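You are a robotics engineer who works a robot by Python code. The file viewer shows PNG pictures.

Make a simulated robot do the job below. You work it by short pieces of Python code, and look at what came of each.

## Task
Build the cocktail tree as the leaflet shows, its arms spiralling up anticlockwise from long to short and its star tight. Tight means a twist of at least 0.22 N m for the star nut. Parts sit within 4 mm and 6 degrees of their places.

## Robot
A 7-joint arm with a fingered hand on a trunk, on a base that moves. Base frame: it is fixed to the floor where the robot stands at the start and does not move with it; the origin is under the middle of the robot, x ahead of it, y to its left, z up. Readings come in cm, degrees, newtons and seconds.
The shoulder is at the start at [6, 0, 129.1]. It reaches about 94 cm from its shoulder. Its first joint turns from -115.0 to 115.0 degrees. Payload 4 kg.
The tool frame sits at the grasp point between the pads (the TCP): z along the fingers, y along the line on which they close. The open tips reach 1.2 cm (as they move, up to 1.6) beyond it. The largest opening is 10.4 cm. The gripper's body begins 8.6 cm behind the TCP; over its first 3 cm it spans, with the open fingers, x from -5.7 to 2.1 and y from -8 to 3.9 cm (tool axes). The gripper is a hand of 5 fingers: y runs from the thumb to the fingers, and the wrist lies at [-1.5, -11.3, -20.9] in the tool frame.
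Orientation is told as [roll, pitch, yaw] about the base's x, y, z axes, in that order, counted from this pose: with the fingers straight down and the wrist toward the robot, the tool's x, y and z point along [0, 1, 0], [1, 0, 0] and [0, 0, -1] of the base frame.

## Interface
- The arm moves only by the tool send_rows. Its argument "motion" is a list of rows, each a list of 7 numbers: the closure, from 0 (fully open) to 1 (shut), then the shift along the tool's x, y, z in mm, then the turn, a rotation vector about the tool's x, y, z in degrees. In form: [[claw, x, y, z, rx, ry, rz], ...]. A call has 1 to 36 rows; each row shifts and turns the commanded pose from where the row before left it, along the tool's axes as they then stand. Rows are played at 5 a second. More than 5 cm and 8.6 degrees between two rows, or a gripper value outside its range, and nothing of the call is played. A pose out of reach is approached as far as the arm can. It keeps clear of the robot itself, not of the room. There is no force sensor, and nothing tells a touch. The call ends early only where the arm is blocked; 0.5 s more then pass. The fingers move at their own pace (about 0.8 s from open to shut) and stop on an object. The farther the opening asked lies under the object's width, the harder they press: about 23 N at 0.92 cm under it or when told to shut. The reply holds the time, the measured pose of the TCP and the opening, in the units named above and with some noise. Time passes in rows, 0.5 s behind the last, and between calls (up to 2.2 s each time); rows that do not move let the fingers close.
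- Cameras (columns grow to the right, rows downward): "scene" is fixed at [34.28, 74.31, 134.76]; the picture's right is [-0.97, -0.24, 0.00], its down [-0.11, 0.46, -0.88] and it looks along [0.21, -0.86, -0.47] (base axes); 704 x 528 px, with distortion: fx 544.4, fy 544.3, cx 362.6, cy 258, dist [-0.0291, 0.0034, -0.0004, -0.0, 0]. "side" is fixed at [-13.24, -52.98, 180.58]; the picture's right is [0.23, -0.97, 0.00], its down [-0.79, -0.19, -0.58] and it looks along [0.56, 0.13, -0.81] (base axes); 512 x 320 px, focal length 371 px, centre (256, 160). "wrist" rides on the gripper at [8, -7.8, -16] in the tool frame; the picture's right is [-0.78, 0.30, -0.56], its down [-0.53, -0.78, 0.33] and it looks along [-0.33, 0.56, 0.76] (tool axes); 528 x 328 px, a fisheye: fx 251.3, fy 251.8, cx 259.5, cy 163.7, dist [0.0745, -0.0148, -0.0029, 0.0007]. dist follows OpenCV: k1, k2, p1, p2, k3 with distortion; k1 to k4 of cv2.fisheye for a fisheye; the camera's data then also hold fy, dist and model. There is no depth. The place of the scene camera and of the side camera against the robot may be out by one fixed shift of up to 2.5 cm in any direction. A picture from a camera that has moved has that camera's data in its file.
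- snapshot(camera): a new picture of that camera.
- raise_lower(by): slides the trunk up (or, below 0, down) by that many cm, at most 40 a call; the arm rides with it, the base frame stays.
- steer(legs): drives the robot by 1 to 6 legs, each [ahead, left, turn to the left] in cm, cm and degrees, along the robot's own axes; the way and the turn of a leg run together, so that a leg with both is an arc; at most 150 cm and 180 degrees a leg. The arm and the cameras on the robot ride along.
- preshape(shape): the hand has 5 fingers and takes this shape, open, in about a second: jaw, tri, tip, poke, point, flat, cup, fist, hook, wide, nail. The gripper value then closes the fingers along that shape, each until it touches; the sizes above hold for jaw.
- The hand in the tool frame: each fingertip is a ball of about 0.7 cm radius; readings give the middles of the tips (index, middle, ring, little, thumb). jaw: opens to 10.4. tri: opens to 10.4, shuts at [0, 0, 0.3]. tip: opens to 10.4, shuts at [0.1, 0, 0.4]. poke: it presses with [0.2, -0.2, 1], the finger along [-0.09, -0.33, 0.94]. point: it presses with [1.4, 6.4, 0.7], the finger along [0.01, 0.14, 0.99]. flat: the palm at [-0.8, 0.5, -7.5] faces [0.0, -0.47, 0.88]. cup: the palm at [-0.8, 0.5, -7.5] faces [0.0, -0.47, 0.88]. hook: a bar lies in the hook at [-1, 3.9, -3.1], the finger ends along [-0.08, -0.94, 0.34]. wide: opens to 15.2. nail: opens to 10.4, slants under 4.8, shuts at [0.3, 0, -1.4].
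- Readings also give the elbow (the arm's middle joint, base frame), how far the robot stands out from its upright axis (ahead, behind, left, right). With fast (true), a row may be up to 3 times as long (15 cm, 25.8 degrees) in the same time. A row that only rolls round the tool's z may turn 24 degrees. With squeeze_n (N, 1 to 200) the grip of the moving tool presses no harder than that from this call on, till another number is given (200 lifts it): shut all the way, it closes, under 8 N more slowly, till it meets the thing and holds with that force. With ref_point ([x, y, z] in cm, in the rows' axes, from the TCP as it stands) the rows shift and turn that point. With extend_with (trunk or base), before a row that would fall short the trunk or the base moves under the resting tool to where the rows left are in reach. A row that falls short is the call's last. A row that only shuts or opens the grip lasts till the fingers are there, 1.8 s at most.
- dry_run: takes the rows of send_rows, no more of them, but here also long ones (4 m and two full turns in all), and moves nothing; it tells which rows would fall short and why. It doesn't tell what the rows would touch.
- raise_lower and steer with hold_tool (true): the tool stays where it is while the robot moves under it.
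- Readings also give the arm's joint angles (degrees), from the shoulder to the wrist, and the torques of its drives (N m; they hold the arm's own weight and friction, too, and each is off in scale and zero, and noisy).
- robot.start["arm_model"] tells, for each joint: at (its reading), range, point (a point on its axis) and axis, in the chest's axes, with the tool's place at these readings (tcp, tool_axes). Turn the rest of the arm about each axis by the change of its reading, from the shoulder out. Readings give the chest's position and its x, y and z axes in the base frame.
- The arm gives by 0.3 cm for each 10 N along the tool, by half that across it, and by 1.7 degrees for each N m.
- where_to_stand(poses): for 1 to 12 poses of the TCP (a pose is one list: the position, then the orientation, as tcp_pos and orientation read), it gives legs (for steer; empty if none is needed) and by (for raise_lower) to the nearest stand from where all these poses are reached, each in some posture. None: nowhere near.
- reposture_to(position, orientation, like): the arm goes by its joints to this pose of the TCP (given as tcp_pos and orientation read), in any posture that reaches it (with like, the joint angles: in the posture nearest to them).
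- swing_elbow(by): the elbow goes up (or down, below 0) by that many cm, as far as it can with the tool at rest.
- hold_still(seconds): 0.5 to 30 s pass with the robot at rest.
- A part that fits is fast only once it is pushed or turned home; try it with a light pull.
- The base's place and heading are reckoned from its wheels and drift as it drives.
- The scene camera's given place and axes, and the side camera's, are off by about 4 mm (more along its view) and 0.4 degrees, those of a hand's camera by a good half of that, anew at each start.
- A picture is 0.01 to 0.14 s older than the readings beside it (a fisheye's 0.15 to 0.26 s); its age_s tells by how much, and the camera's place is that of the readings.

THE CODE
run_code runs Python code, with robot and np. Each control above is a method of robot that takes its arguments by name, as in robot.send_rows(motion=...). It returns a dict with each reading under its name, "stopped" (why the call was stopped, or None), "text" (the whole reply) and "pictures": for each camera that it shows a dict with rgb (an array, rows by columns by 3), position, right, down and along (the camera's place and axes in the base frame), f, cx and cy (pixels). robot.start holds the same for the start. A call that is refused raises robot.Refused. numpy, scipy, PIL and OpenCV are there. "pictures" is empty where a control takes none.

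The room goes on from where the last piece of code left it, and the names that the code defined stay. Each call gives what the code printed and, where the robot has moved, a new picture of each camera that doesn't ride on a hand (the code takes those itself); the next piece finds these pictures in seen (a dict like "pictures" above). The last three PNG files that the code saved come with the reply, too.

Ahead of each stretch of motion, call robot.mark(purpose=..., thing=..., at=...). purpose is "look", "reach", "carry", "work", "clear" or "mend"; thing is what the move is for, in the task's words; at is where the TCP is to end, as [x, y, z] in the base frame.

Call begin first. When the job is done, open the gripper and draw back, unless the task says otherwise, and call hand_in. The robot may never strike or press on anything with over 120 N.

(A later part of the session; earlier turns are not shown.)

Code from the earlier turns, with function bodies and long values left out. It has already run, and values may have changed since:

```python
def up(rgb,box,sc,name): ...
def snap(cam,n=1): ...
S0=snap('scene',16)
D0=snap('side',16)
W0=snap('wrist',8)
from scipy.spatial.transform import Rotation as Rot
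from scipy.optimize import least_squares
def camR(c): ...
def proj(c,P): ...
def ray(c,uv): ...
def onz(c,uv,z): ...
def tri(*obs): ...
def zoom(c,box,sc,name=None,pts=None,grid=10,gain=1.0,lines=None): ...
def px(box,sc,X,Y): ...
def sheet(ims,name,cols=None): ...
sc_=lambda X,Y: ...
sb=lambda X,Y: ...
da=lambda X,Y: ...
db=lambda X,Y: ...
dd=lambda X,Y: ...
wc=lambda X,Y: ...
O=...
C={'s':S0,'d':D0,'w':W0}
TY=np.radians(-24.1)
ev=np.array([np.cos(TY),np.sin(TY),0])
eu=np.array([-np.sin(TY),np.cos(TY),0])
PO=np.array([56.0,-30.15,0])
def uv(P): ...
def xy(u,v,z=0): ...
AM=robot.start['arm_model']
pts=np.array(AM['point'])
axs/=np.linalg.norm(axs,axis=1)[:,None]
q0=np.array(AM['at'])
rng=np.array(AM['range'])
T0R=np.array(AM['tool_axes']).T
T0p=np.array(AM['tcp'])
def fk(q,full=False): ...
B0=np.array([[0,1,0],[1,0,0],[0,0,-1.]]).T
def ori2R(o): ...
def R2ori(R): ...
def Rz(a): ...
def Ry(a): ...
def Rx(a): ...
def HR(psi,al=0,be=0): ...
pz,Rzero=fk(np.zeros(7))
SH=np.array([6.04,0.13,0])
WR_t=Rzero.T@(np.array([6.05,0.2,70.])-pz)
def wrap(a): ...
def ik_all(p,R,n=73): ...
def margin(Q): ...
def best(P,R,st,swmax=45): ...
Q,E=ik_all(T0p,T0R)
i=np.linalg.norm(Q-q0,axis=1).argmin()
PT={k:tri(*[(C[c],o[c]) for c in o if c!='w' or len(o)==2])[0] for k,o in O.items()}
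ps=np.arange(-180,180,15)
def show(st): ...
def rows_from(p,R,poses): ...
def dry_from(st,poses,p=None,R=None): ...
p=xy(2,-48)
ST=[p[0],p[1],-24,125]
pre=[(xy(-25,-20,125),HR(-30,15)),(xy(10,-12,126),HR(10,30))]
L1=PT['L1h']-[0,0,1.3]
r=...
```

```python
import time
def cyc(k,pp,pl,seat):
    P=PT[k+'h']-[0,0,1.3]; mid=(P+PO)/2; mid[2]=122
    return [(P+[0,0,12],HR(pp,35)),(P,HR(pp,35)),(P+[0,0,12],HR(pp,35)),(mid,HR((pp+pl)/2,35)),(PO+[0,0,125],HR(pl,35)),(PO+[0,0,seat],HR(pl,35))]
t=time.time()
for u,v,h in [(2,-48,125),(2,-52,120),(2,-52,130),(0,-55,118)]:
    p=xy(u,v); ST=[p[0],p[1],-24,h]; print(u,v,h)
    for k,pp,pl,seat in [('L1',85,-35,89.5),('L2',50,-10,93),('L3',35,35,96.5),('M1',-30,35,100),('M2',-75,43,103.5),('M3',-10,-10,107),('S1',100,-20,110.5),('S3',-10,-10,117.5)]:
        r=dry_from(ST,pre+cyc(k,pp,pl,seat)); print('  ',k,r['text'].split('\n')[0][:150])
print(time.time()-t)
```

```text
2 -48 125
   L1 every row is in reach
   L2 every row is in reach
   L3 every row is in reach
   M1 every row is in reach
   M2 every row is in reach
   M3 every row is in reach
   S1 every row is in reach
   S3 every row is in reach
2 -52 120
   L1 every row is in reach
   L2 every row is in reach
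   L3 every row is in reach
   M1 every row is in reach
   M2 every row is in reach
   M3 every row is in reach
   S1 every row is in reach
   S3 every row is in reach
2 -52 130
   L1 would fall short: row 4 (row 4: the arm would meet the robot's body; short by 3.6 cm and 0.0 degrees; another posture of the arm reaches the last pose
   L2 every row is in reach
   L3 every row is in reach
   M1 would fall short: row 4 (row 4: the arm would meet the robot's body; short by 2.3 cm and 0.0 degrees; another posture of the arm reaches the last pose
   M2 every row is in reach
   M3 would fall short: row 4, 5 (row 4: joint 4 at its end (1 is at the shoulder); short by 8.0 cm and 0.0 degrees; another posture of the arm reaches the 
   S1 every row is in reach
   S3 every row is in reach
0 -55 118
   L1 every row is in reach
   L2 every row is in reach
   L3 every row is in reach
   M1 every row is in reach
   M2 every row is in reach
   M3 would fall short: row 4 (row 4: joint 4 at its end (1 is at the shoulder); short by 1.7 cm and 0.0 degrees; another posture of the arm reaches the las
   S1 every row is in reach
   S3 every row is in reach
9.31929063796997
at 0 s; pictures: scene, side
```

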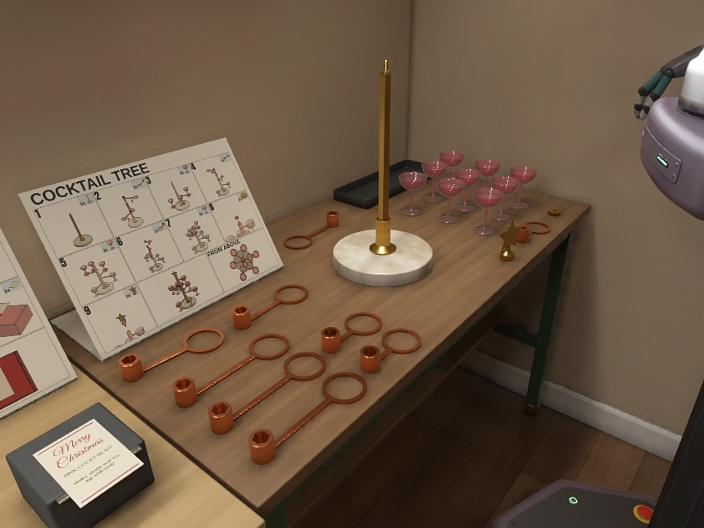

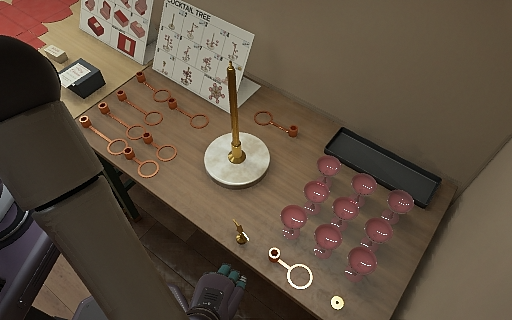

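```python
RP=[(17,240),(17,300),(17,0),(13,60),(13,120),(13,180),(9,240),(9,300),(9,0)]
def ringpos(i): r,a=RP[i]; return xy(-r*np.cos(np.radians(a)),r*np.sin(np.radians(a)),87.4+3.5*i)
pre2=[(xy(-30,-20,112),HR(-50,0))]
for u,v,h in [(0,-50,121)]:
    p=xy(u,v); ST=[p[0],p[1],-24,h]; print(u,v,h)
    for k in ('g11','g13','g31','g33','cap'):
        print(k,[pp for pp in range(-150,61,15) if dry_from(ST,pre2+[(PT[k]+[0,0,12],HR(pp)),(PT[k],HR(pp))])['text'].startswith('every')])
    for i in range(9):
        P=ringpos(i)
        print(i+1,[pp for pp in range(-165,121,15) if dry_from(ST,pre2+[(P+[0,0,13],HR(pp)),(P+[0,0,1.5],HR(pp))])['text'].startswith('every')])
    P=PO+[0,0,126]
    print('star',[pp for pp in range(-165,121,15) if dry_from(ST,pre2+[(P,HR(-24)),(P,HR(pp))])['text'].startswith('every')])
    for k,pp,pl,seat in [('L1',85,-35,89.5),('L2',50,-10,93),('L3',35,35,96.5),('M1',-30,35,100),('M2',-75,43,103.5),('M3',-10,-10,107),('S1',100,-20,110.5),('S3',-10,-10,117.5)]:
        r=dry_from(ST,pre+cyc(k,pp,pl,seat)); print('  ',k,r['text'].split('\n')[0][:150])
```

```text
0 -50 121
g11 [-150, -135, -120, -105, -90, -75, -60, -45, -30, -15, 0, 15, 30, 45, 60]
g13 [-150, -135, -120, -105, -90, -75, -60, -45, -30, -15, 0, 15, 30, 45]
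g31 [-150, -135, -120, -105, -90, -75, -60, -45, -30, -15, 0, 15, 30, 45, 60]
g33 [-120, -105, -90, -75, -60, -45, -30]
cap [-150, -135, -120, -105, -90, -75, -60, -45, -30, -15, 0, 15, 30, 45, 60]
1 [-165, -150, -135, -120, -105, -90, -60, -45, -30, -15, 0, 15, 30, 45, 60, 75, 90, 105, 120]
2 [-165, -150, -135, -120, -105, -90, -75, -60, -45, -30, -15, 0, 15, 30, 45, 60, 75, 90, 105, 120]
3 [-165, -150, -135, -120, -105, -90, -75, -60, -45, -30, -15, 0, 15, 30, 45, 60, 75, 90, 105, 120]
4 [-165, -150, -135, -120, -105, -90, -75, -60, -45, -30, -15, 0, 15, 30, 45, 60, 75, 90, 105, 120]
5 [-150, -135, -120, -105, -90, -75, -60, -45, -30, -15, 0, 15, 30, 45, 60, 75, 90, 105, 120]
6 [-165, -150, -135, -120, -105, -90, -75, -60, -45, -30, -15, 0, 15, 30, 45, 60, 75, 90, 105, 120]
7 [-165, -150, -135, -120, -105, -90, -75, -60, -45, -30, -15, 0, 15, 30, 45, 60, 75, 90, 105, 120]
8 [-165, -150, -135, -120, -105, -90, -75, -60, -45, -30, -15, 0, 15, 30, 45, 60, 75, 90, 105, 120]
9 [-165, -150, -135, -120, -105, -90, -75, -60, -45, -30, -15, 0, 15, 30, 45, 60, 75, 90]
star [-165, -150, -135, -120, -105, -90, -75, -60, -45, -30, -15, 0, 15, 30, 45, 60, 75, 90, 105, 120]
   L1 every row is in reach
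   L2 every row is in reach
   L3 every row is in reach
   M1 every row is in reach
   M2 every row is in reach
   M3 every row is in reach
   S1 every row is in reach
   S3 every row is in reach
at 0 s; pictures: scene, side
```

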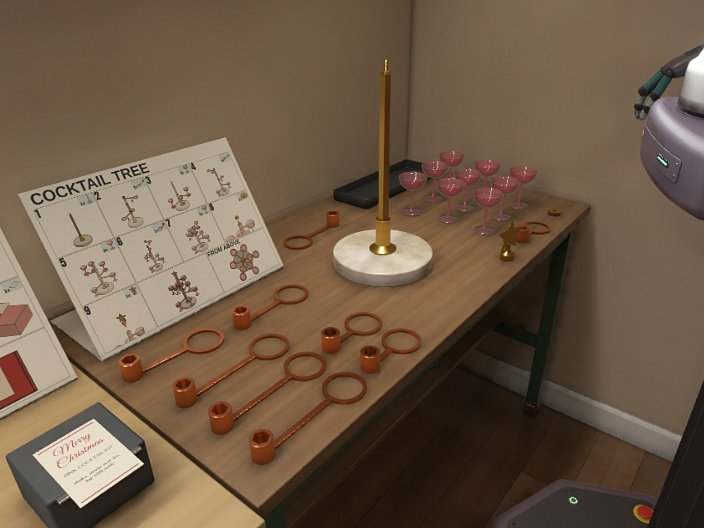

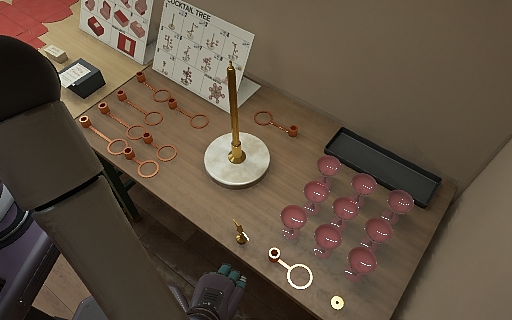

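```python
robot.mark(purpose='reach',thing='first long arm',at=[-5.0,-48.0,101.2])
r=robot.steer(legs=[[12.3,-7.4,-24]]); print(r['text'])
W1=snap('wrist',6); R1=r
r=robot.raise_lower(by=-8); 
r=robot.preshape(shape='tri'); print(r['text'])
W2=snap('wrist',6); R2=r
print({k:v for k,v in r.items() if k not in('text','pictures')}.keys())
sheet([zoom(W1,(0,0,528,328),2.2,grid=20,gain=1.3),zoom(W2,(0,0,528,328),2.2,grid=20,gain=1.3)],'a.png',1)
```

```text
time: 2.0
tcp_pos: [-5.1, -48.33, 109.3]
orientation: [0.1, -0.1, -24.3]
finger_gap: 10.38
shape: jaw
fingertips: [[0.57, 5.82, 0.29], [-1.11, 5.89, 0.41], [-2.75, 5.91, -0.02], [-4.21, 5.63, -1.86], [-0.03, -5.9, 0.1]]
joint angles: [89.7, 42.5, -27.4, 98.8, 55.0, 73.1, -145.2]
joint torques: [-1.92, -21.56, -1.09, -3.77, 0.57, 0.7, 0.14]
elbow: [6.32, -33.81, 154.66]
trunk travel left (down, up): [-87.1, 11.9]
robot x, y, heading: [10.75, -9.83, -24.3]
stands out: [27.6, 27.6, 27.6, 48.3]
chest position: [10.36, -9.95, 129.04]
chest axes: [[0.9116, -0.411, 0.0002], [0.411, 0.9116, 0.0011], [-0.0006, -0.001, 1.0]]
time: 4.4
tcp_pos: [-5.13, -48.21, 101.36]
orientation: [0.1, -0.1, -24.3]
finger_gap: 10.19
shape: tri
fingertips: [[0.87, 5.82, 0.32], [-0.85, 5.85, 0.4], [-2.51, -0.72, -4.96], [-3.72, -0.87, -5.64], [-0.03, -5.9, 0.1]]
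joint angles: [89.5, 42.5, -27.7, 98.9, 55.1, 73.3, -145.2]
joint torques: [-1.88, -21.69, -0.91, -3.89, 0.51, 0.7, 0.12]
elbow: [6.46, -34.05, 146.99]
trunk travel left (down, up): [-79.1, 19.9]
robot x, y, heading: [10.76, -9.84, -24.3]
stands out: [27.6, 27.6, 27.6, 48.2]
chest position: [10.45, -10.13, 120.98]
chest axes: [[0.9116, -0.4111, 0.0003], [0.4111, 0.9116, 0.001], [-0.0007, -0.0008, 1.0]]
dict_keys(['stopped', 'time', 'tcp_pos', 'orientation', 'finger_gap', 'shape', 'fingertips', 'joint angles', 'joint torques', 'elbow', 'trunk travel left (down, up)', 'robot x, y, heading', 'stands out', 'chest position', 'chest axes'])
at 4 s; pictures: scene, side, a.png
```

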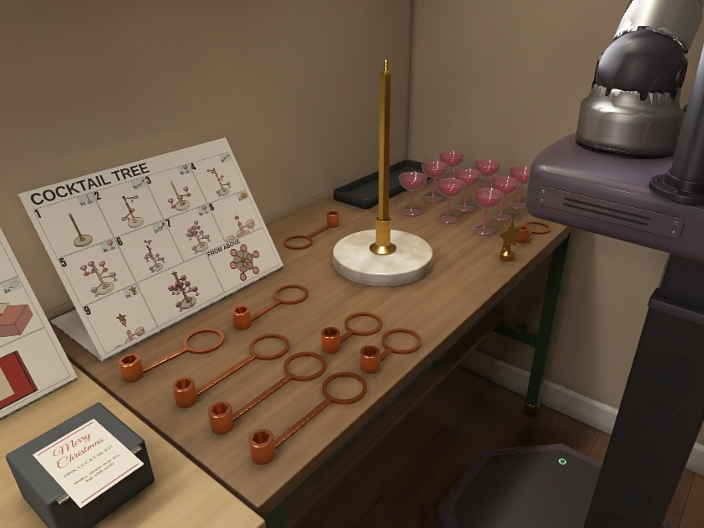

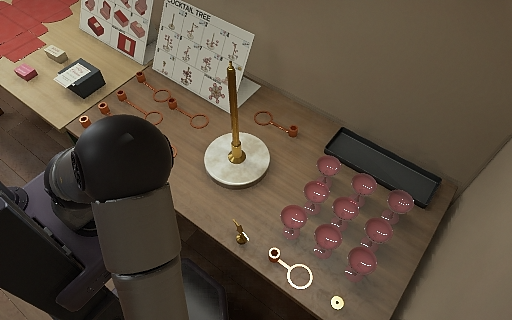

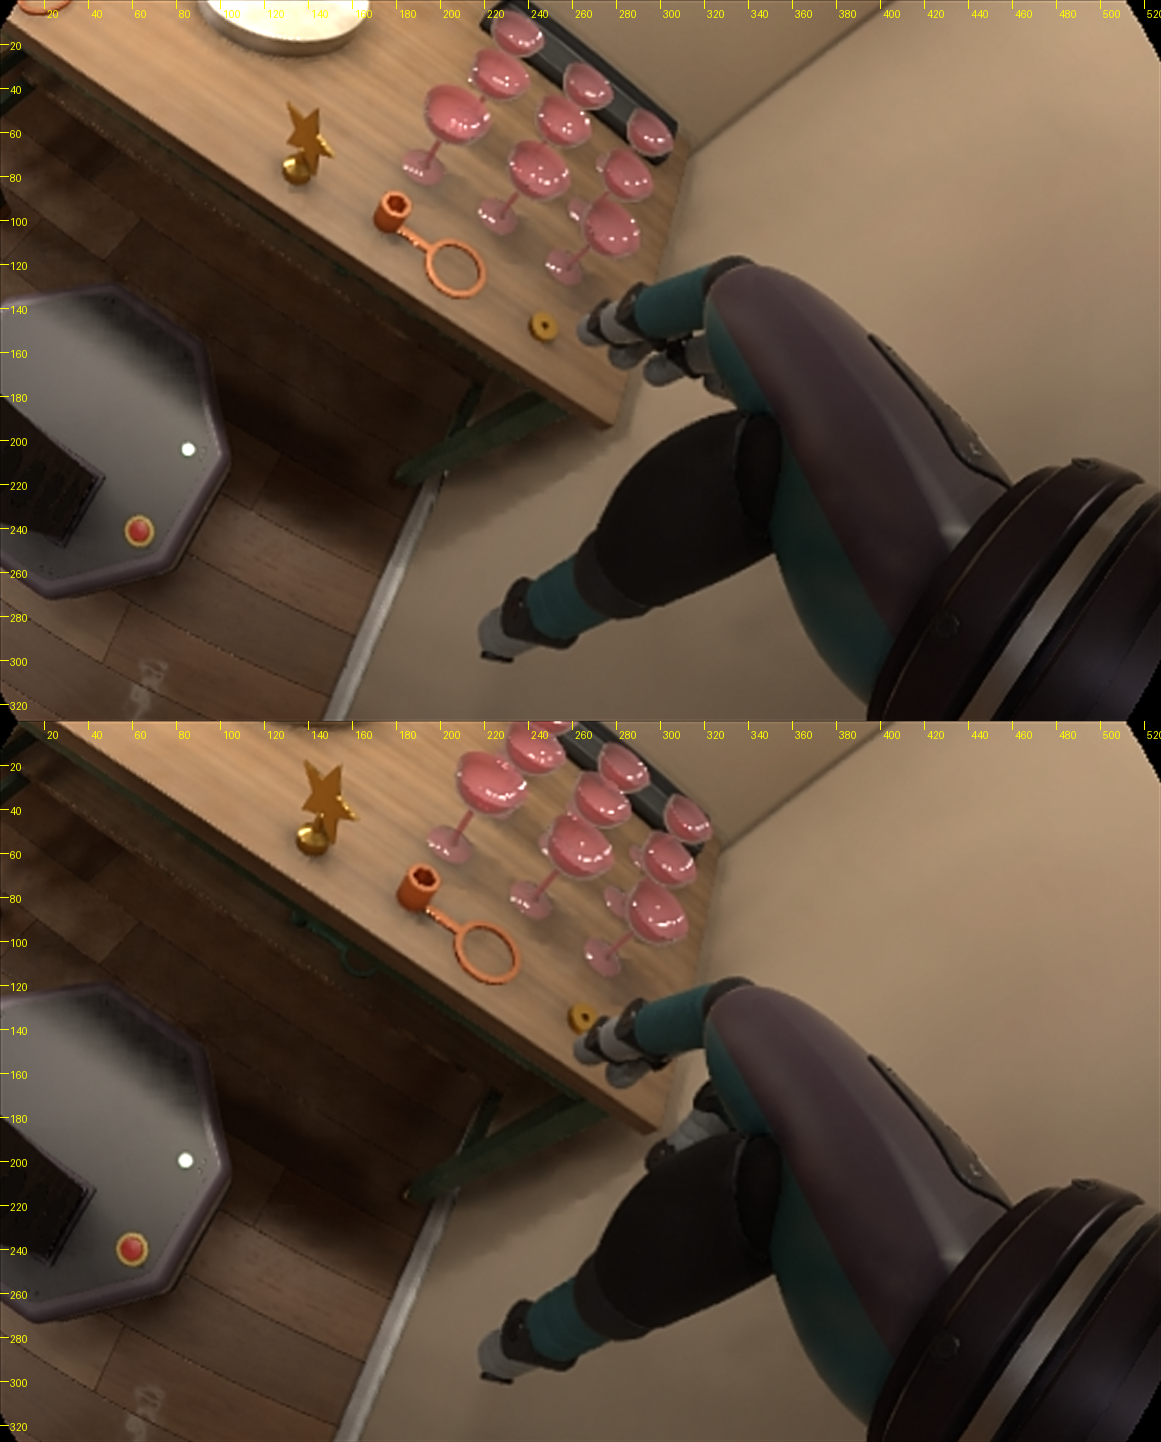

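```python
from scipy.spatial.transform import Slerp
CMD={'p':np.array([-5.1,-48.27,101.3]),'R':ori2R([0.1,-0.1,-24.3]),'c':0.0}
LOG=[]; LAST=R2
def st_of(p,R):
    e=Rot.from_matrix(R@B0.T).as_euler('ZXY',degrees=True); return np.r_[p,e]
def path(wps,v=4.2,w=7.5,acc=0.3,blend=6.0,c=None,vend=None):
    """wps: list of (pos,psi,al[,be]); rounded polyline, eased in and out"""
    s0=st_of(CMD['p'],CMD['R']); X=[s0]
    for k,wp in enumerate(wps):
        x=np.r_[np.array(wp[0],float),wp[1],wp[2],wp[3] if len(wp)>3 else 0]
        X.append(x)
    X[0][3]=X[1][3]+wrap(X[0][3]-X[1][3])
    X=np.array(X); cost=lambda d:np.maximum(np.linalg.norm(d[...,:3],axis=-1)/v,np.linalg.norm(d[...,3:],axis=-1)/w)
    P=[X[0]]
    for i in range(1,len(X)-1):
        b=blend[i-1] if hasattr(blend,'__len__') else blend
        a_,b_=X[i-1]-X[i],X[i+1]-X[i]
        fa=min(0.5 if i>1 else .8,b/v/max(cost(a_),1e-6)); fb=min(0.5 if i<len(X)-2 else .8,b/v/max(cost(b_),1e-6))
        for t in np.linspace(0,1,15): P.append(X[i]+(1-t)**2*fa*a_+t*t*fb*b_)
    P.append(X[-1]); P=np.array(P); s=np.r_[0,np.cumsum(cost(np.diff(P,axis=0)))+1e-9*np.arange(1,len(P))]; L=s[-1]
    for n in range(1,400):
        k=np.arange(n); sp=np.minimum(1,np.minimum((k+.7)*acc,(n-1-k+.6)*acc))
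        if sp.sum()>=L: break
    ss=np.cumsum(sp)/sp.sum()*L
    S=np.stack([np.interp(ss,s,P[:,j]) for j in range(6)],1)
    c0=CMD['c']; c1=c0 if c is None else c
    return [(x[:3],HR(*x[3:]),c1) for x in S]
def play(poses,show=True,**kw):
    global LAST
    while poses:
        n=len(poses) if len(poses)<=36 else min(36,-(-len(poses)//(-(-len(poses)//36))))
        part,poses=poses[:n],poses[n:]
        r=robot.send_rows(motion=rows_from(CMD['p'],CMD['R'],part),**kw); LAST=r
        CMD.update(p=np.array(part[-1][0],float),R=part[-1][1],c=part[-1][2])
        e=np.array(r['tcp_pos'])-CMD['p']; er=Rot.from_matrix(ori2R(r['orientation'])@CMD['R'].T).as_rotvec(degrees=True)
        LOG.append(dict(p=CMD['p'].copy(),R=CMD['R'].copy(),e=e,er=er,r={k:v for k,v in r.items() if k!='pictures'}))
        if show: print('t',r['time'],'n',n,'cmd',st_of(CMD['p'],CMD['R']),'err',e,er,'gap',r['finger_gap'],'\n   q',r['joint angles'],'tq',r['joint torques'],'chest z',r['chest position'][2])
        extra=[k for k in r if k not in R2 and k!='pictures']
        if extra: print({k:r[k] for k in extra})
        if r['stopped']: print('STOPPED',r['stopped']); raise RuntimeError('stopped')
    return r
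def dry(poses):
    ps=poses if len(poses)<=36 else [poses[i] for i in np.linspace(0,len(poses)-1,36).round().astype(int)]
    return robot.dry_run(motion=rows_from(CMD['p'],CMD['R'],ps))['text'].split('\n')[0]
def go(wps,check=True,sq=None,**kw):
    ps=path(wps,**kw)
    if check:
        t=dry(ps)
        if not t.startswith('every'): raise RuntimeError(t)
    return play(ps,**({'squeeze_n':sq} if sq else {}))
WS=[]
def wsnap(tag,n=6):
    p=snap('wrist',n); p['tag']=tag; p['cp']=CMD['p'].copy(); p['cR']=CMD['R'].copy(); p['read']={k:v for k,v in LAST.items() if k!='pictures'}; WS.append(p); return p
robot.mark(purpose='reach',thing='first long arm',at=[59.6,27.6,79.3])
go([(xy(-30,-20,122),-35,20),(xy(-9,-6,127),-25,35)],c=0.45,blend=14)
W3=wsnap('pass1'); print(LAST['fingertips'])
zoom(W3,(0,0,528,328),2.8,'a.png',grid=20,gain=1.3)
```

```text
t 9.3 n 18 cmd [ 46.85 -35.92 127.   -25.    35.    -0.  ] err [ 0.21  0.09 -0.08] [ 0.13  0.27 -0.  ] gap 5.65 
   q [34.0, 2.6, -5.5, 108.8, 53.6, 66.0, -48.6] tq [-1.95, -11.44, 0.16, -6.36, 1.07, 0.16, 0.05] chest z 121.01
{"joints allow a turn about the tool's z of": [140.0, -130.0]}
[[0.86, 3.48, 0.43], [-0.86, 3.48, 0.41], [-2.55, -0.71, -5.43], [-3.62, -0.8, -6.19], [0.01, -3.67, 0.35]]
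at 9 s; pictures: scene, side, a.png
```

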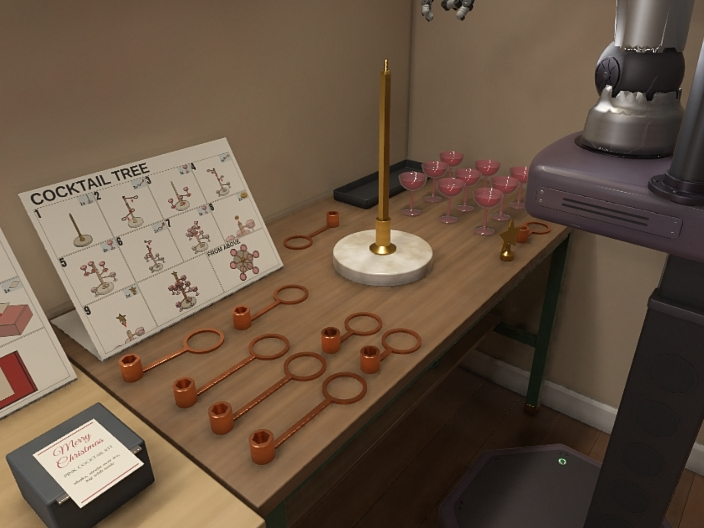

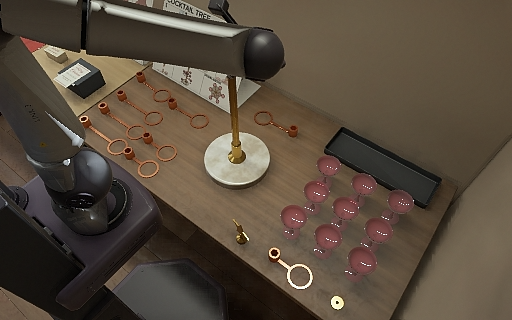

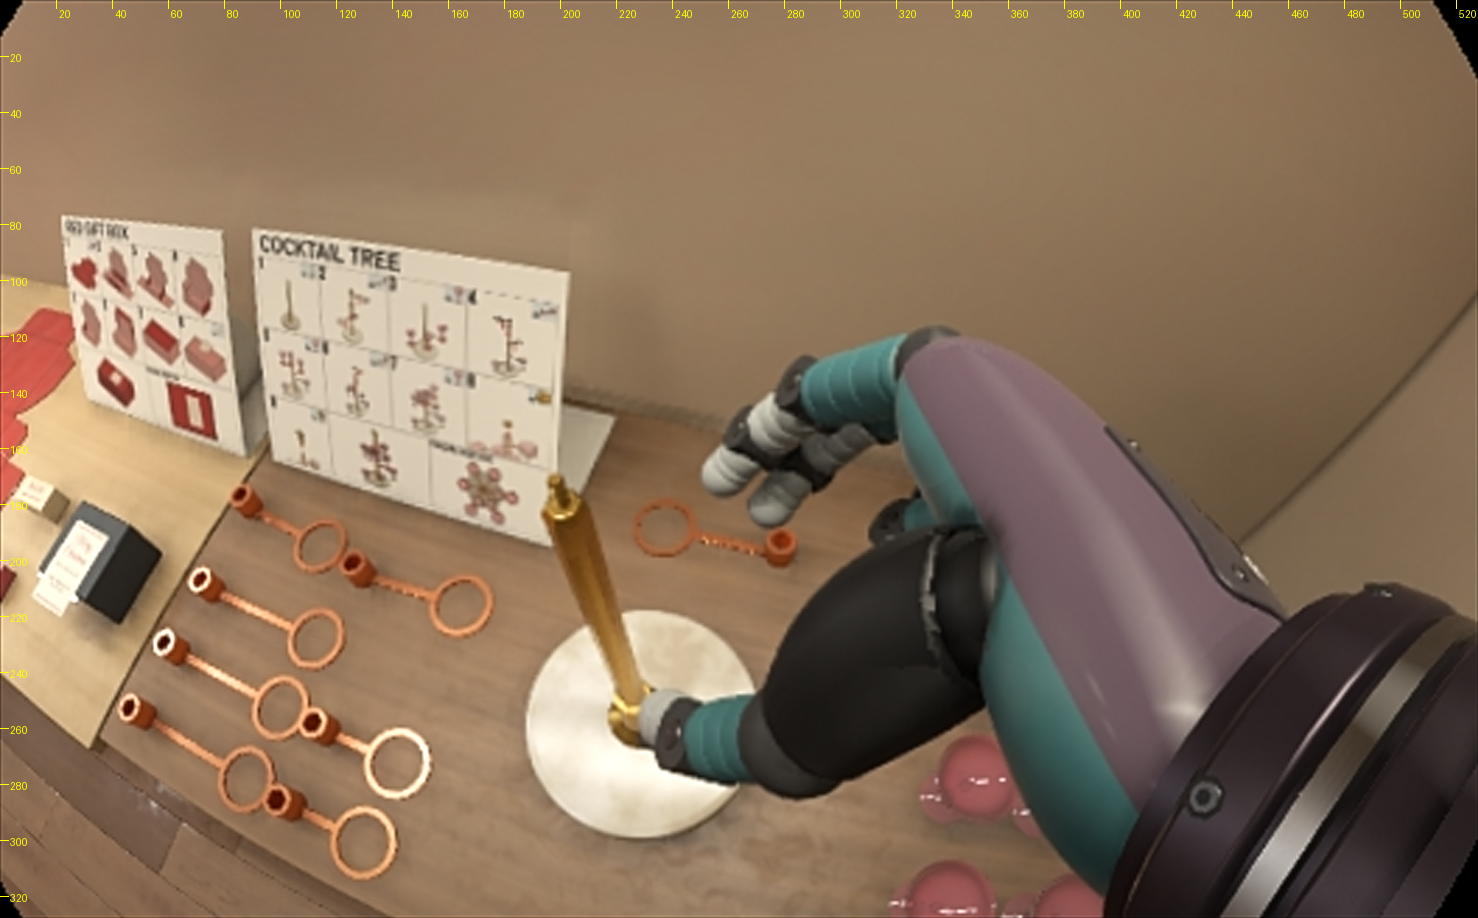

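```python
from scipy.ndimage import map_coordinates
def samp(c,uv_):
    im=c['avg']; sh=uv_.shape[:-1]; u=uv_.reshape(-1,2)
    return np.stack([map_coordinates(im[...,k],[u[:,1],u[:,0]],order=1,mode='nearest') for k in range(3)],1).reshape(*sh,3)
def fit_ring(c,P,r=3.1,half=(1.1,0.9,0.75,0.75,0.75),angs=None):
    P=np.array(P,float); a=np.radians(np.arange(0,360,5)) if angs is None else np.radians(angs); D=np.stack([np.cos(a),np.sin(a),0*a],1)
    for h in half:
        t=np.linspace(-h,h,31); Q=P+D[:,None,:]*(r+t)[None,:,None]; U=proj(c,Q.reshape(-1,3)).reshape(len(a),-1,2); I=samp(c,U)
        L=np.log(I+8); f=L[...,0]-L[...,2]+0.0*L[...,1]
        bg=(I[:,:2].mean(1)+I[:,-2:].mean(1))/2; w=np.linalg.norm(I-bg[:,None,:],axis=2); w=np.maximum(w-0.35*w.max(1,keepdims=True),0)
        off=(w*t).sum(1)/(w.sum(1)+1e-6); ok=(np.linalg.norm(I[:,:2].mean(1)-I[:,-2:].mean(1),axis=1)<0.7*w.max(1))&(U[:,:,0].min(1)>0)&(U[:,:,1].min(1)>0)&(U[:,:,1].max(1)<c['avg'].shape[0]-1)
        if ok.sum()<12: return P,r,9,0
        A=np.column_stack([D[:,0],D[:,1],np.ones(len(a))]); s=least_squares(lambda x:(A@x-off)[ok],np.zeros(3),loss='cauchy',f_scale=0.05)
        P[:2]+=s.x[:2]; r+=s.x[2]
    return P,r,np.median(abs(s.fun)),ok.sum()
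ARMS=['L1','L2','L3','M1','M2','M3','S1','S2','S3']
VW={'s':S0,'d':D0,'w0':W0,'w1':W1,'w2':W2,'w3':W3}
OB={}
for n,c in VW.items():
    for k in ARMS:
        P=PT[k+'r'].copy(); u=proj(c,P)[0]
        if not(5<u[0]<c['avg'].shape[1]-5 and 5<u[1]<c['avg'].shape[0]-5): continue
        Pf,r,e,m=fit_ring(c,P); print(n,k,Pf-P,round(r,2),round(e,3),m)
        if e<0.06 and m>35 and 2.8<r<3.4: OB[(n,k+'r')]=proj(c,Pf)[0]
ims=[zoom(W3,(175,155,225,205),14,pts=proj(W3,PT['tip'])),zoom(S0,(370,50,404,84),20.5)]
sheet(ims,'a.png')
zoom(W3,(30,160,180,320),8,'b.png',pts=np.array([proj(W3,PT[k])[0] for k in PT]))
```

```text
s L1 [0.01 0.01 0.  ] 3.13 0.02 56
s L2 [0.01 0.08 0.  ] 3.14 0.027 54
s L3 [-0.1   0.16  0.  ] 3.14 0.02 57
s M1 [-0.15  0.24  0.  ] 3.13 0.035 57
s M2 [-0.08  0.21  0.  ] 3.14 0.023 49
s M3 [-0.16  0.37  0.  ] 3.11 0.028 61
s S1 [-0.07  0.22  0.  ] 3.17 0.028 55
s S2 [-0.05  0.3   0.  ] 3.12 0.028 53
s S3 [-0.01  0.57  0.  ] 3.09 0.048 51
d L1 [0.24 0.13 0.  ] 3.19 0.024 41
d L2 [-0.19 -0.08  0.  ] 3.14 0.053 51
d L3 [-0.12 -0.02  0.  ] 3.21 0.054 61
d M1 [-0.09  0.04  0.  ] 3.14 0.049 61
d M2 [-0.04 -0.    0.  ] 3.16 0.051 60
d M3 [0.14 0.1  0.  ] 3.17 0.044 62
d S1 [0.19 0.11 0.  ] 3.17 0.026 62
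d S2 [-0.2  -0.18  0.  ] 3.19 0.061 60
d S3 [0.4 0.  0. ] 3.21 0.016 69
w0 M3 [0. 0. 0.] 3.1 9 0
w0 S1 [-0.88 -0.5   0.  ] 3.12 0.028 72
w0 S3 [-0.17  0.54  0.  ] 2.95 0.038 41
w1 S3 [0.83 0.32 0.  ] 3.15 0.02 47
w2 S3 [0.32 0.7  0.  ] 3.16 0.044 50
w3 L1 [-0.15  0.52  0.  ] 3.19 0.015 42
w3 L2 [-0.08  0.81  0.  ] 3.19 0.023 58
w3 L3 [0.03 0.97 0.  ] 3.19 0.017 52
w3 M1 [-0.43  0.59  0.  ] 3.17 0.058 27
w3 M2 [0.29 0.94 0.  ] 3.2 0.019 47
w3 M3 [-0.02  1.    0.  ] 3.12 0.031 25
w3 S1 [-0.06  0.51  0.  ] 3.19 0.014 69
w3 S2 [0.04 0.66 0.  ] 3.18 0.012 69
at 9 s; pictures: a.png, b.png
```

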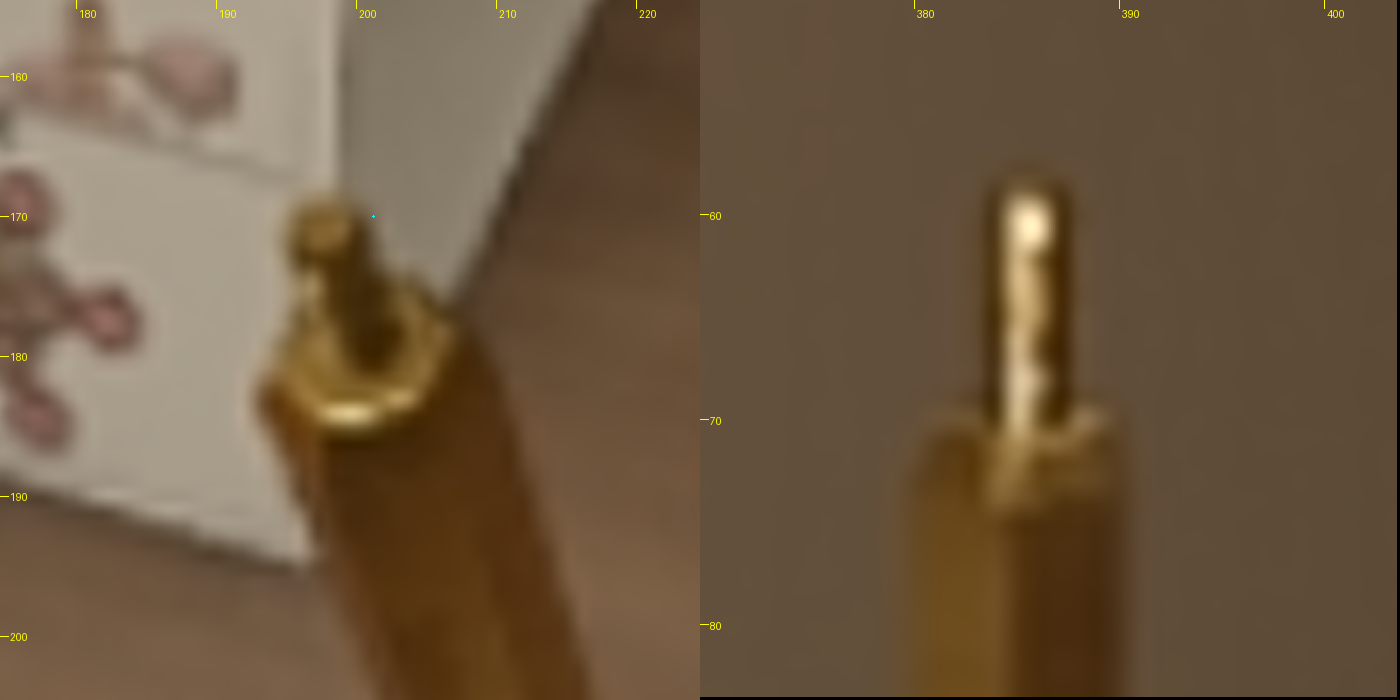

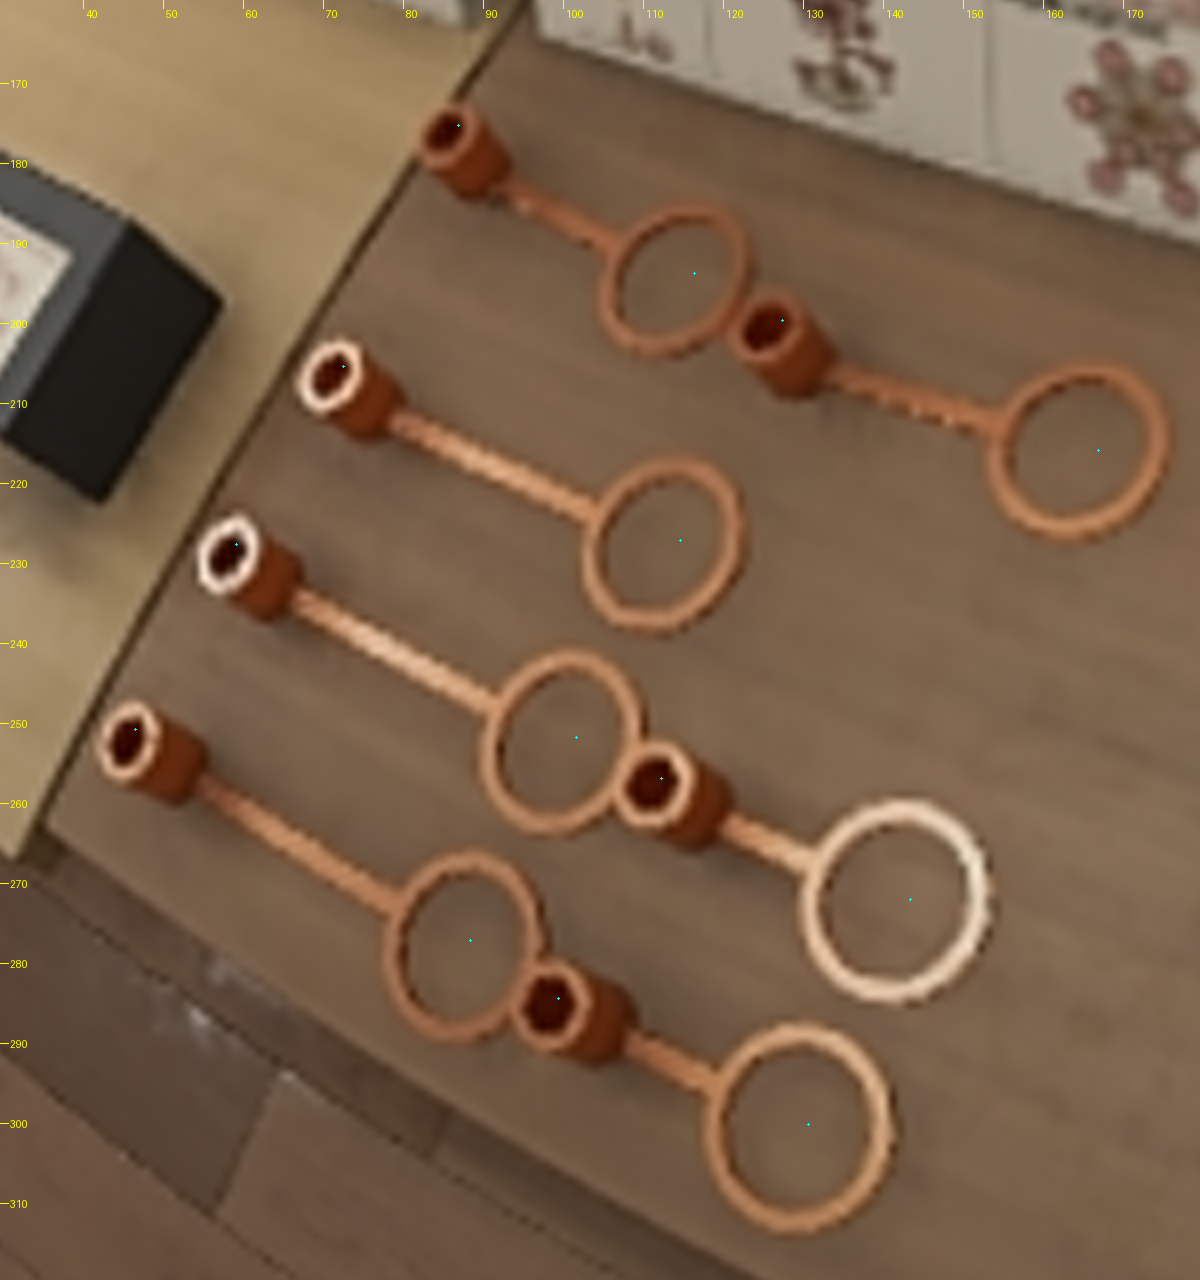

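```python
for c,r in ((W0,robot.start),(W1,R1),(W2,R2),(W3,LAST)):
    R=ori2R(r['orientation']); print(R.T@(c['position']-r['tcp_pos']), np.round((camR(c)@R)[2],4).tolist(), np.round((camR(c)@R)[0],4).tolist())
    ch=np.array(r['chest axes']); p,Rf=fk(np.array(r['joint angles'])); print('    fk',ch.T@p+r['chest position']-r['tcp_pos'], ch@p+r['chest position']-r['tcp_pos'])
for k,o in O.items():
    if k.endswith('r') and k!='collar': 
        for c in o:
            OB.setdefault(({'w':'w0'}.get(c,c),k),o[c])
        continue
    for c in o: OB[({'w':'w0'}.get(c,c),k)]=o[c]
b3=lambda X,Y:px((30,160),8,X,Y)
for k,q in dict(M1h=(446,133),M2h=(765,327),L3h=(331,377),L2h=(228,555),L1h=(128,742),S2h=(653,783),S1h=(550,1005),M1r=(674,280)).items(): OB[('w3',k)]=b3(*q)
OB[('w3','tip')]=px((175,155),14,322,229); OB[('s','tip')]=np.array([385.5,58.6])
for n in('w1','w2'):
    pass
sheet([zoom(W1,(110,0,320,170),6,gain=1.3)],'a.png'); sheet([zoom(W2,(120,0,330,150),6,gain=1.3)],'b.png')
```

```text
[  8.29  -7.76 -16.02] [-0.3363, 0.5573, 0.7592] [-0.7743, 0.2952, -0.5597]
    fk [0.11 0.12 0.07] [0.1  0.08 0.15]
[  8.16  -7.74 -15.88] [-0.3344, 0.5555, 0.7613] [-0.7757, 0.2966, -0.5571]
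    fk [ 0.12  0.21 -0.05] [33.91  1.57  0.03]
[  8.14  -7.71 -15.97] [-0.3334, 0.556, 0.7614] [-0.777, 0.2954, -0.556]
    fk [ 0.28 -0.02 -0.14] [34.    1.36 -0.07]
[  8.27  -7.97 -15.9 ] [-0.3337, 0.5558, 0.7614] [-0.7764, 0.2961, -0.5564]
    fk [ 0.07  0.1  -0.04] [ 7.   36.22  0.02]
at 9 s; pictures: a.png, b.png
```

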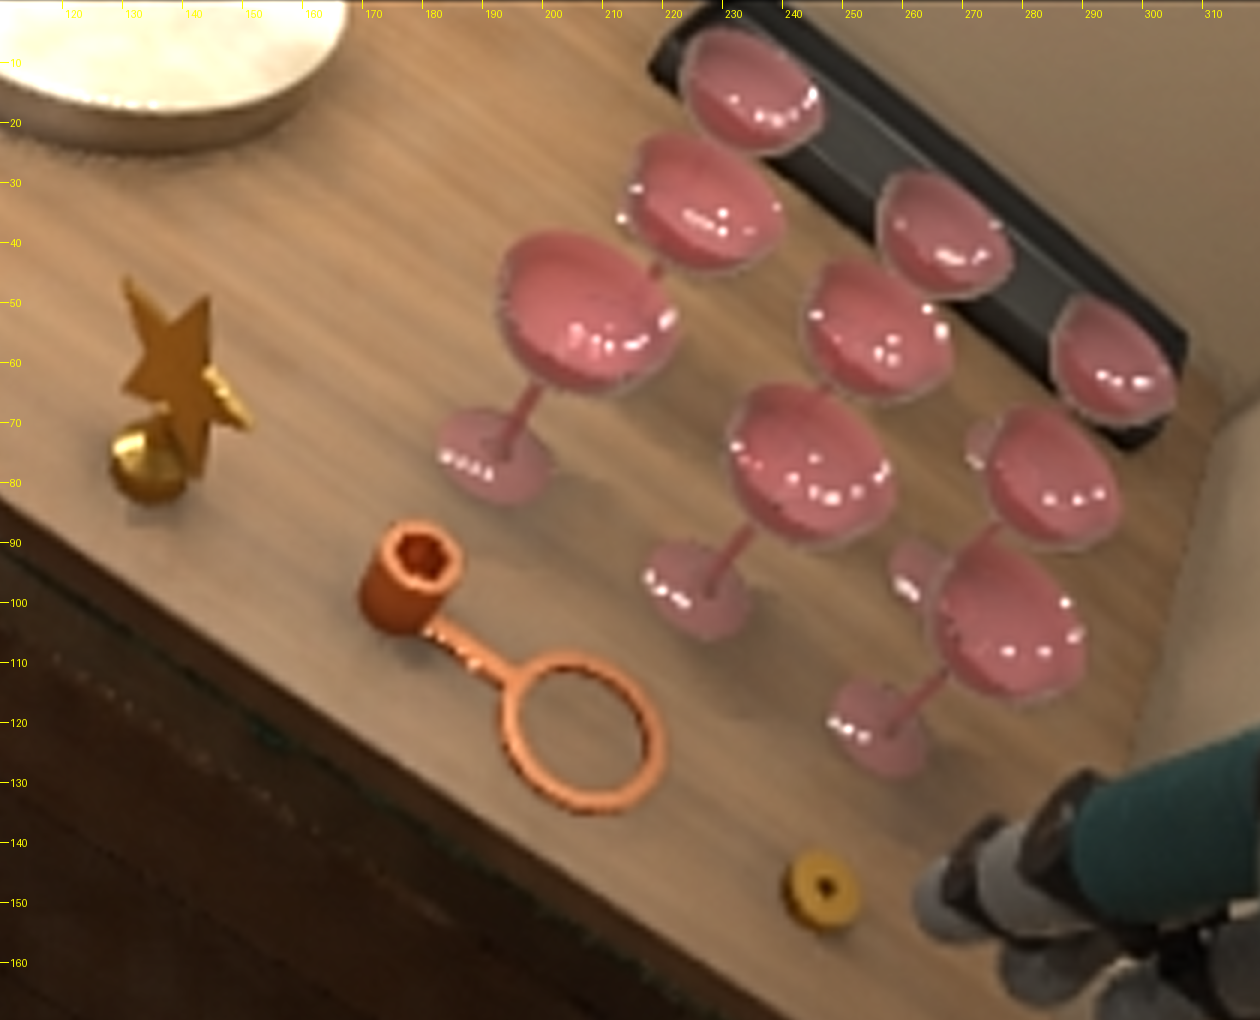

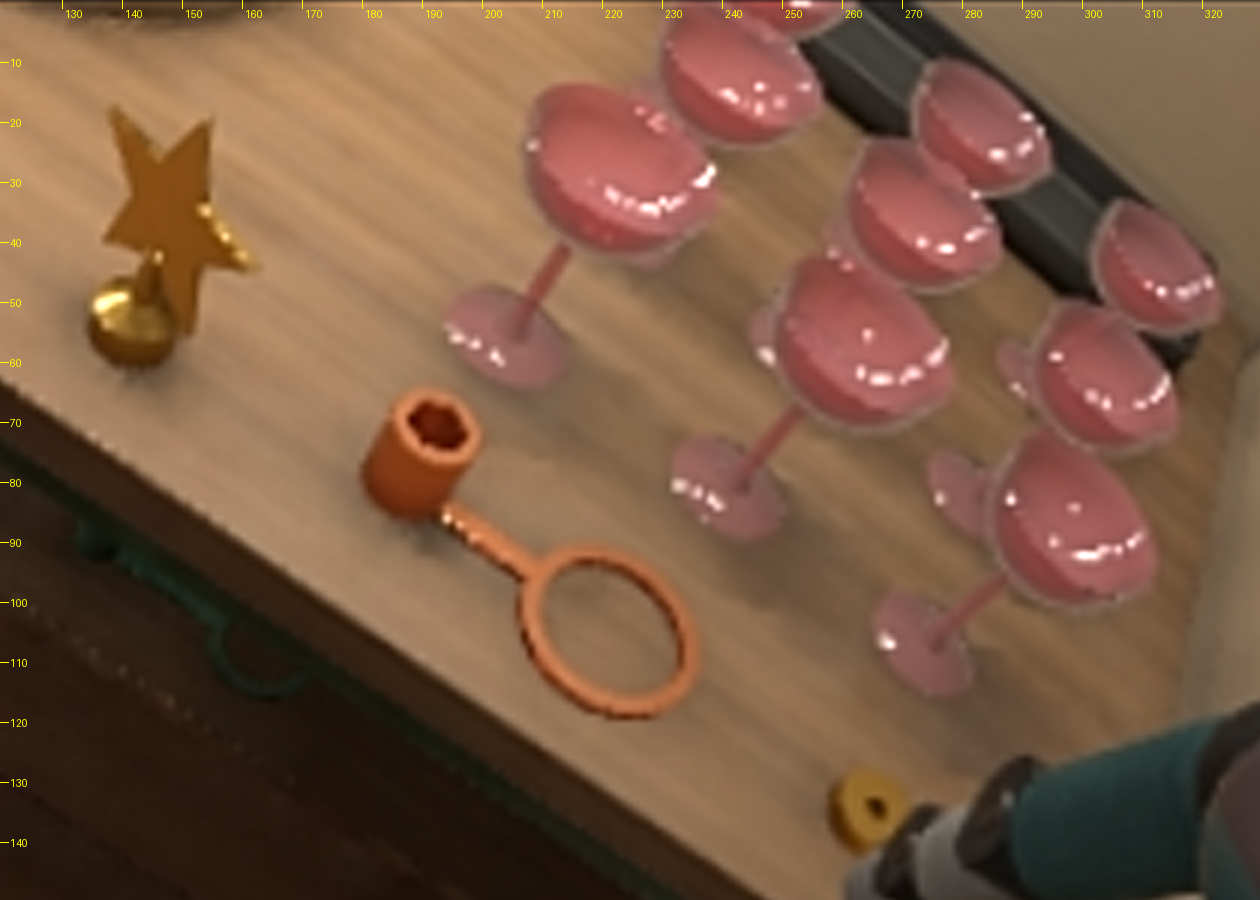

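```python
print(W1['position'],W2['position'],W1['along'].tolist(),W2['along'].tolist())
a1=lambda X,Y:px((110,0),6,X,Y); a2=lambda X,Y:px((120,0),6,X,Y)
OB[('w1','S3h')]=a1(421,555); OB[('w1','cap')]=a1(826,887); OB[('w1','startip')]=a1(208,296); OB[('w1','f11')]=a1(495,456)
OB[('w2','S3h')]=a2(437,424); OB[('w2','cap')]=a2(876,806); OB[('w2','startip')]=a2(211,120); OB[('w2','f11')]=a2(506,337)
def adj(c,dp,dr):
    c2=dict(c); R=camR(c)@Rot.from_rotvec(np.radians(dr)).as_matrix().T
    c2['position']=c['position']+dp; c2['right'],c2['down'],c2['along']=R; return c2
HE=np.zeros(6)
def wadj(c,he=None):
    he=HE if he is None else he
    Rc=camR(c); return adj(c,Rc.T@he[:3],Rc.T@he[3:])
def BA(verbose=True,sw=0.04,swr=0.04):
    names=sorted({k for _,k in OB}); wv=[n for n in VW if n[0]=='w']
    ix={k:i for i,k in enumerate(names)}
    def cams(x):
        cs={'s':adj(S0,x[0:3]+x[18:21],x[3:6]),'d':adj(D0,x[6:9]+x[18:21],x[9:12])}
        for j,n in enumerate(wv): cs[n]=adj(wadj(VW[n],x[12:18]),x[23+6*j:26+6*j],x[26+6*j:29+6*j])
        return cs
    o=23+6*len(wv); byc={n:[k for (m,k) in OB if m==n] for n in VW}
    def f(x,det=False):
        cs=cams(x); P=x[o:].reshape(-1,3); res=[]; dd_={}
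        for n,ks in byc.items():
            if not ks: continue
            e=proj(cs[n],P[[ix[k] for k in ks]])-np.array([OB[(n,k)] for k in ks]); sg=np.array([0.6 if k[0] in 'gf' or k in('cone','collar','startip') else 0.3 for k in ks])
            res.append((e/sg[:,None]).ravel()); dd_[n]=dict(zip(ks,e))
        res+= [x[0:3]/.4,x[3:6]/.4,x[6:9]/.4,x[9:12]/.4,x[12:15]/.23,x[15:18]/.25,x[18:21]/1.5]
        for j,n in enumerate(wv): res+=[x[23+6*j:29+6*j]/(np.array([.5,.5,.04,.04,.04,.4]) if n=='w0' else np.array([sw]*3+[swr]*3))]
        res.append(np.array([P[ix[k+'r']][2]-x[21] for k in ARMS]+[P[ix[k+'h']][2]-x[22] for k in ARMS])/0.02)
        res.append(np.r_[P[ix['tip']][:2]-P[ix['cone']][:2],P[ix['tip']][:2]-P[ix['collar']][:2]]/0.02)
        if det: return dd_
        return np.concatenate(res)
    x0=np.r_[np.zeros(21),77.3,80.6,np.zeros(6*len(wv)),np.array([PT[k] for k in names]).ravel()]
    s=least_squares(f,x0,loss='soft_l1'); x=s.x; cov=np.linalg.inv(s.jac.T@s.jac); sd=np.sqrt(np.diag(cov))
    if verbose:
        print('cost',s.cost,len(s.fun)); print('scene',x[:6],'side',x[6:12],'shift',x[18:21],'\nHE',x[12:18],sd[12:18],'z',x[21:23],sd[21:23])
        for j,n in enumerate(wv): print(n,x[23+6*j:29+6*j])
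        for n,d in f(x,True).items(): print(n,'rms %.2f'%np.sqrt(np.mean(np.array(list(d.values()))**2)),{k:e.round(1).tolist() for k,e in d.items() if abs(e).max()>0.7})
    return x,cams(x),{k:x[o:].reshape(-1,3)[i] for k,i in ix.items()},{k:sd[o:].reshape(-1,3)[i] for k,i in ix.items()}
X,CS,PB,SD=BA()
for k in PB: print(k,PB[k],SD[k]) if k[-1]!='r' else None
for k in ARMS:
    d=PB[k+'r']-PB[k+'h']; print(k,np.hypot(*d[:2]).round(2),np.degrees(np.arctan2(d[1],d[0])).round(1))
```

```text
[ -8.83 -37.72 125.18] [ -8.84 -37.63 117.33] [0.3704, -0.5327, -0.7609] [0.3713, -0.5321, -0.761]
cost 45.95321835707509 265
scene [-0.69 -0.1   0.06 -0.36 -0.25  0.68] side [ 0.55  0.1  -0.12 -0.17 -0.31  0.43] shift [-0.33  0.   -0.97] 
HE [ 0.09 -0.02 -0.07  0.09  0.33 -0.14] [0.23 0.22 0.22 0.1  0.11 0.15] z [77.16 80.39] [0.33 0.32]
w0 [ 0.34 -0.23  0.01  0.01 -0.    0.43]
w1 [-0.    0.04 -0.01  0.03  0.01  0.02]
w2 [-0.01 -0.02  0.   -0.02  0.   -0.01]
w3 [ 0.01 -0.01 -0.   -0.02 -0.   -0.01]
s rms 0.15 {}
d rms 0.24 {}
w0 rms 0.32 {'S1r': [-0.2, -0.8]}
w1 rms 0.31 {'S3r': [-0.5, 0.7]}
w2 rms 0.36 {'S3r': [0.7, -0.7]}
w3 rms 0.28 {}
L1h [59.41 27.51 80.39] [0.31 0.35 0.32]
L2h [67.07 24.17 80.39] [0.31 0.35 0.32]
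L3h [74.74 20.89 80.39] [0.32 0.36 0.32]
M1h [86.13 17.92 80.4 ] [0.33 0.37 0.32]
M2h [75.41  0.48 80.39] [0.31 0.32 0.32]
M3h [ 72.78 -45.92  80.4 ] [0.34 0.26 0.32]
S1h [50.08  6.23 80.39] [0.29 0.3  0.32]
S2h [57.78  2.83 80.4 ] [0.29 0.3  0.32]
S3h [ 26.52 -48.86  80.39] [0.27 0.23 0.32]
cap [ 18.08 -67.8   77.98] [0.29 0.26 0.34]
cone [ 56.23 -29.93  80.47] [0.28 0.24 0.33]
f11 [ 35.39 -52.23  77.08] [0.31 0.24 0.35]
g11 [ 35.46 -52.23  87.17] [0.31 0.28 0.34]
g12 [ 31.76 -62.27  87.02] [0.32 0.28 0.35]
g13 [ 27.29 -71.56  86.99] [0.32 0.29 0.36]
g21 [ 44.99 -57.24  87.15] [0.33 0.28 0.35]
g22 [ 41.45 -65.98  87.04] [0.34 0.28 0.36]
g23 [ 36.85 -75.26  87.09] [0.35 0.29 0.37]
g31 [ 55.11 -59.52  87.12] [0.35 0.29 0.36]
g32 [ 50.82 -70.4   87.13] [0.36 0.29 0.36]
g33 [ 47.43 -80.96  87.04] [0.38 0.3  0.38]
startip [ 29.51 -38.66  86.87] [0.28 0.24 0.31]
tip [ 56.23 -29.93 119.78] [0.28 0.24 0.25]
L1 16.68 -113.9
L2 16.75 -113.6
L3 16.8 -113.5
M1 12.76 -119.9
M2 12.84 -111.3
M3 12.88 67.2
S1 8.82 -114.1
S2 8.79 -113.9
S3 8.98 -114.5
at 9 s; pictures: none, as the robot has not moved
```

```python
PO=np.array([56.23,-29.93,0]); AL=35; ZT=76.95
def tcp_for(G,psi,al=AL,g=(0,0,0.38)): return np.array(G,float)-HR(psi,al)@np.array(g)
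G=np.r_[PB['L1h'][:2],ZT+2.0]
go([(xy(22,-8,126),10,35),(tcp_for(G,85)+[0,0,18],80,35),(tcp_for(G,85)+[0,0,6],85,35)],blend=[14,10])
W4=wsnap('preL1'); print(LAST['fingertips'])
def tips(c):
    R=ori2R(c['read']['orientation']); return np.array(c['read']['tcp_pos'])+np.array(c['read']['fingertips'])@R.T
zoom(W4,(0,0,528,328),2.8,'a.png',grid=20,gain=1.2,pts=proj(wadj(W4,X[12:18]),np.array(list(PB.values()))))
```

```text
t 15.3 n 24 cmd [59.62 27.49 85.26 85.   35.   -0.  ] err [0.06 0.06 0.05] [-0.08  0.21 -0.  ] gap 5.65 
   q [-41.3, 87.7, 24.2, 43.1, 26.5, 63.7, -67.2] tq [-0.97, -32.23, 3.28, -4.05, 0.92, 0.55, 0.11] chest z 120.96
{"joints allow a turn about the tool's z of": [140.0, -20.0]}
[[0.86, 3.48, 0.43], [-0.86, 3.48, 0.41], [-2.55, -0.71, -5.43], [-3.62, -0.8, -6.19], [0.01, -3.67, 0.35]]
at 15 s; pictures: scene, side, a.png
```

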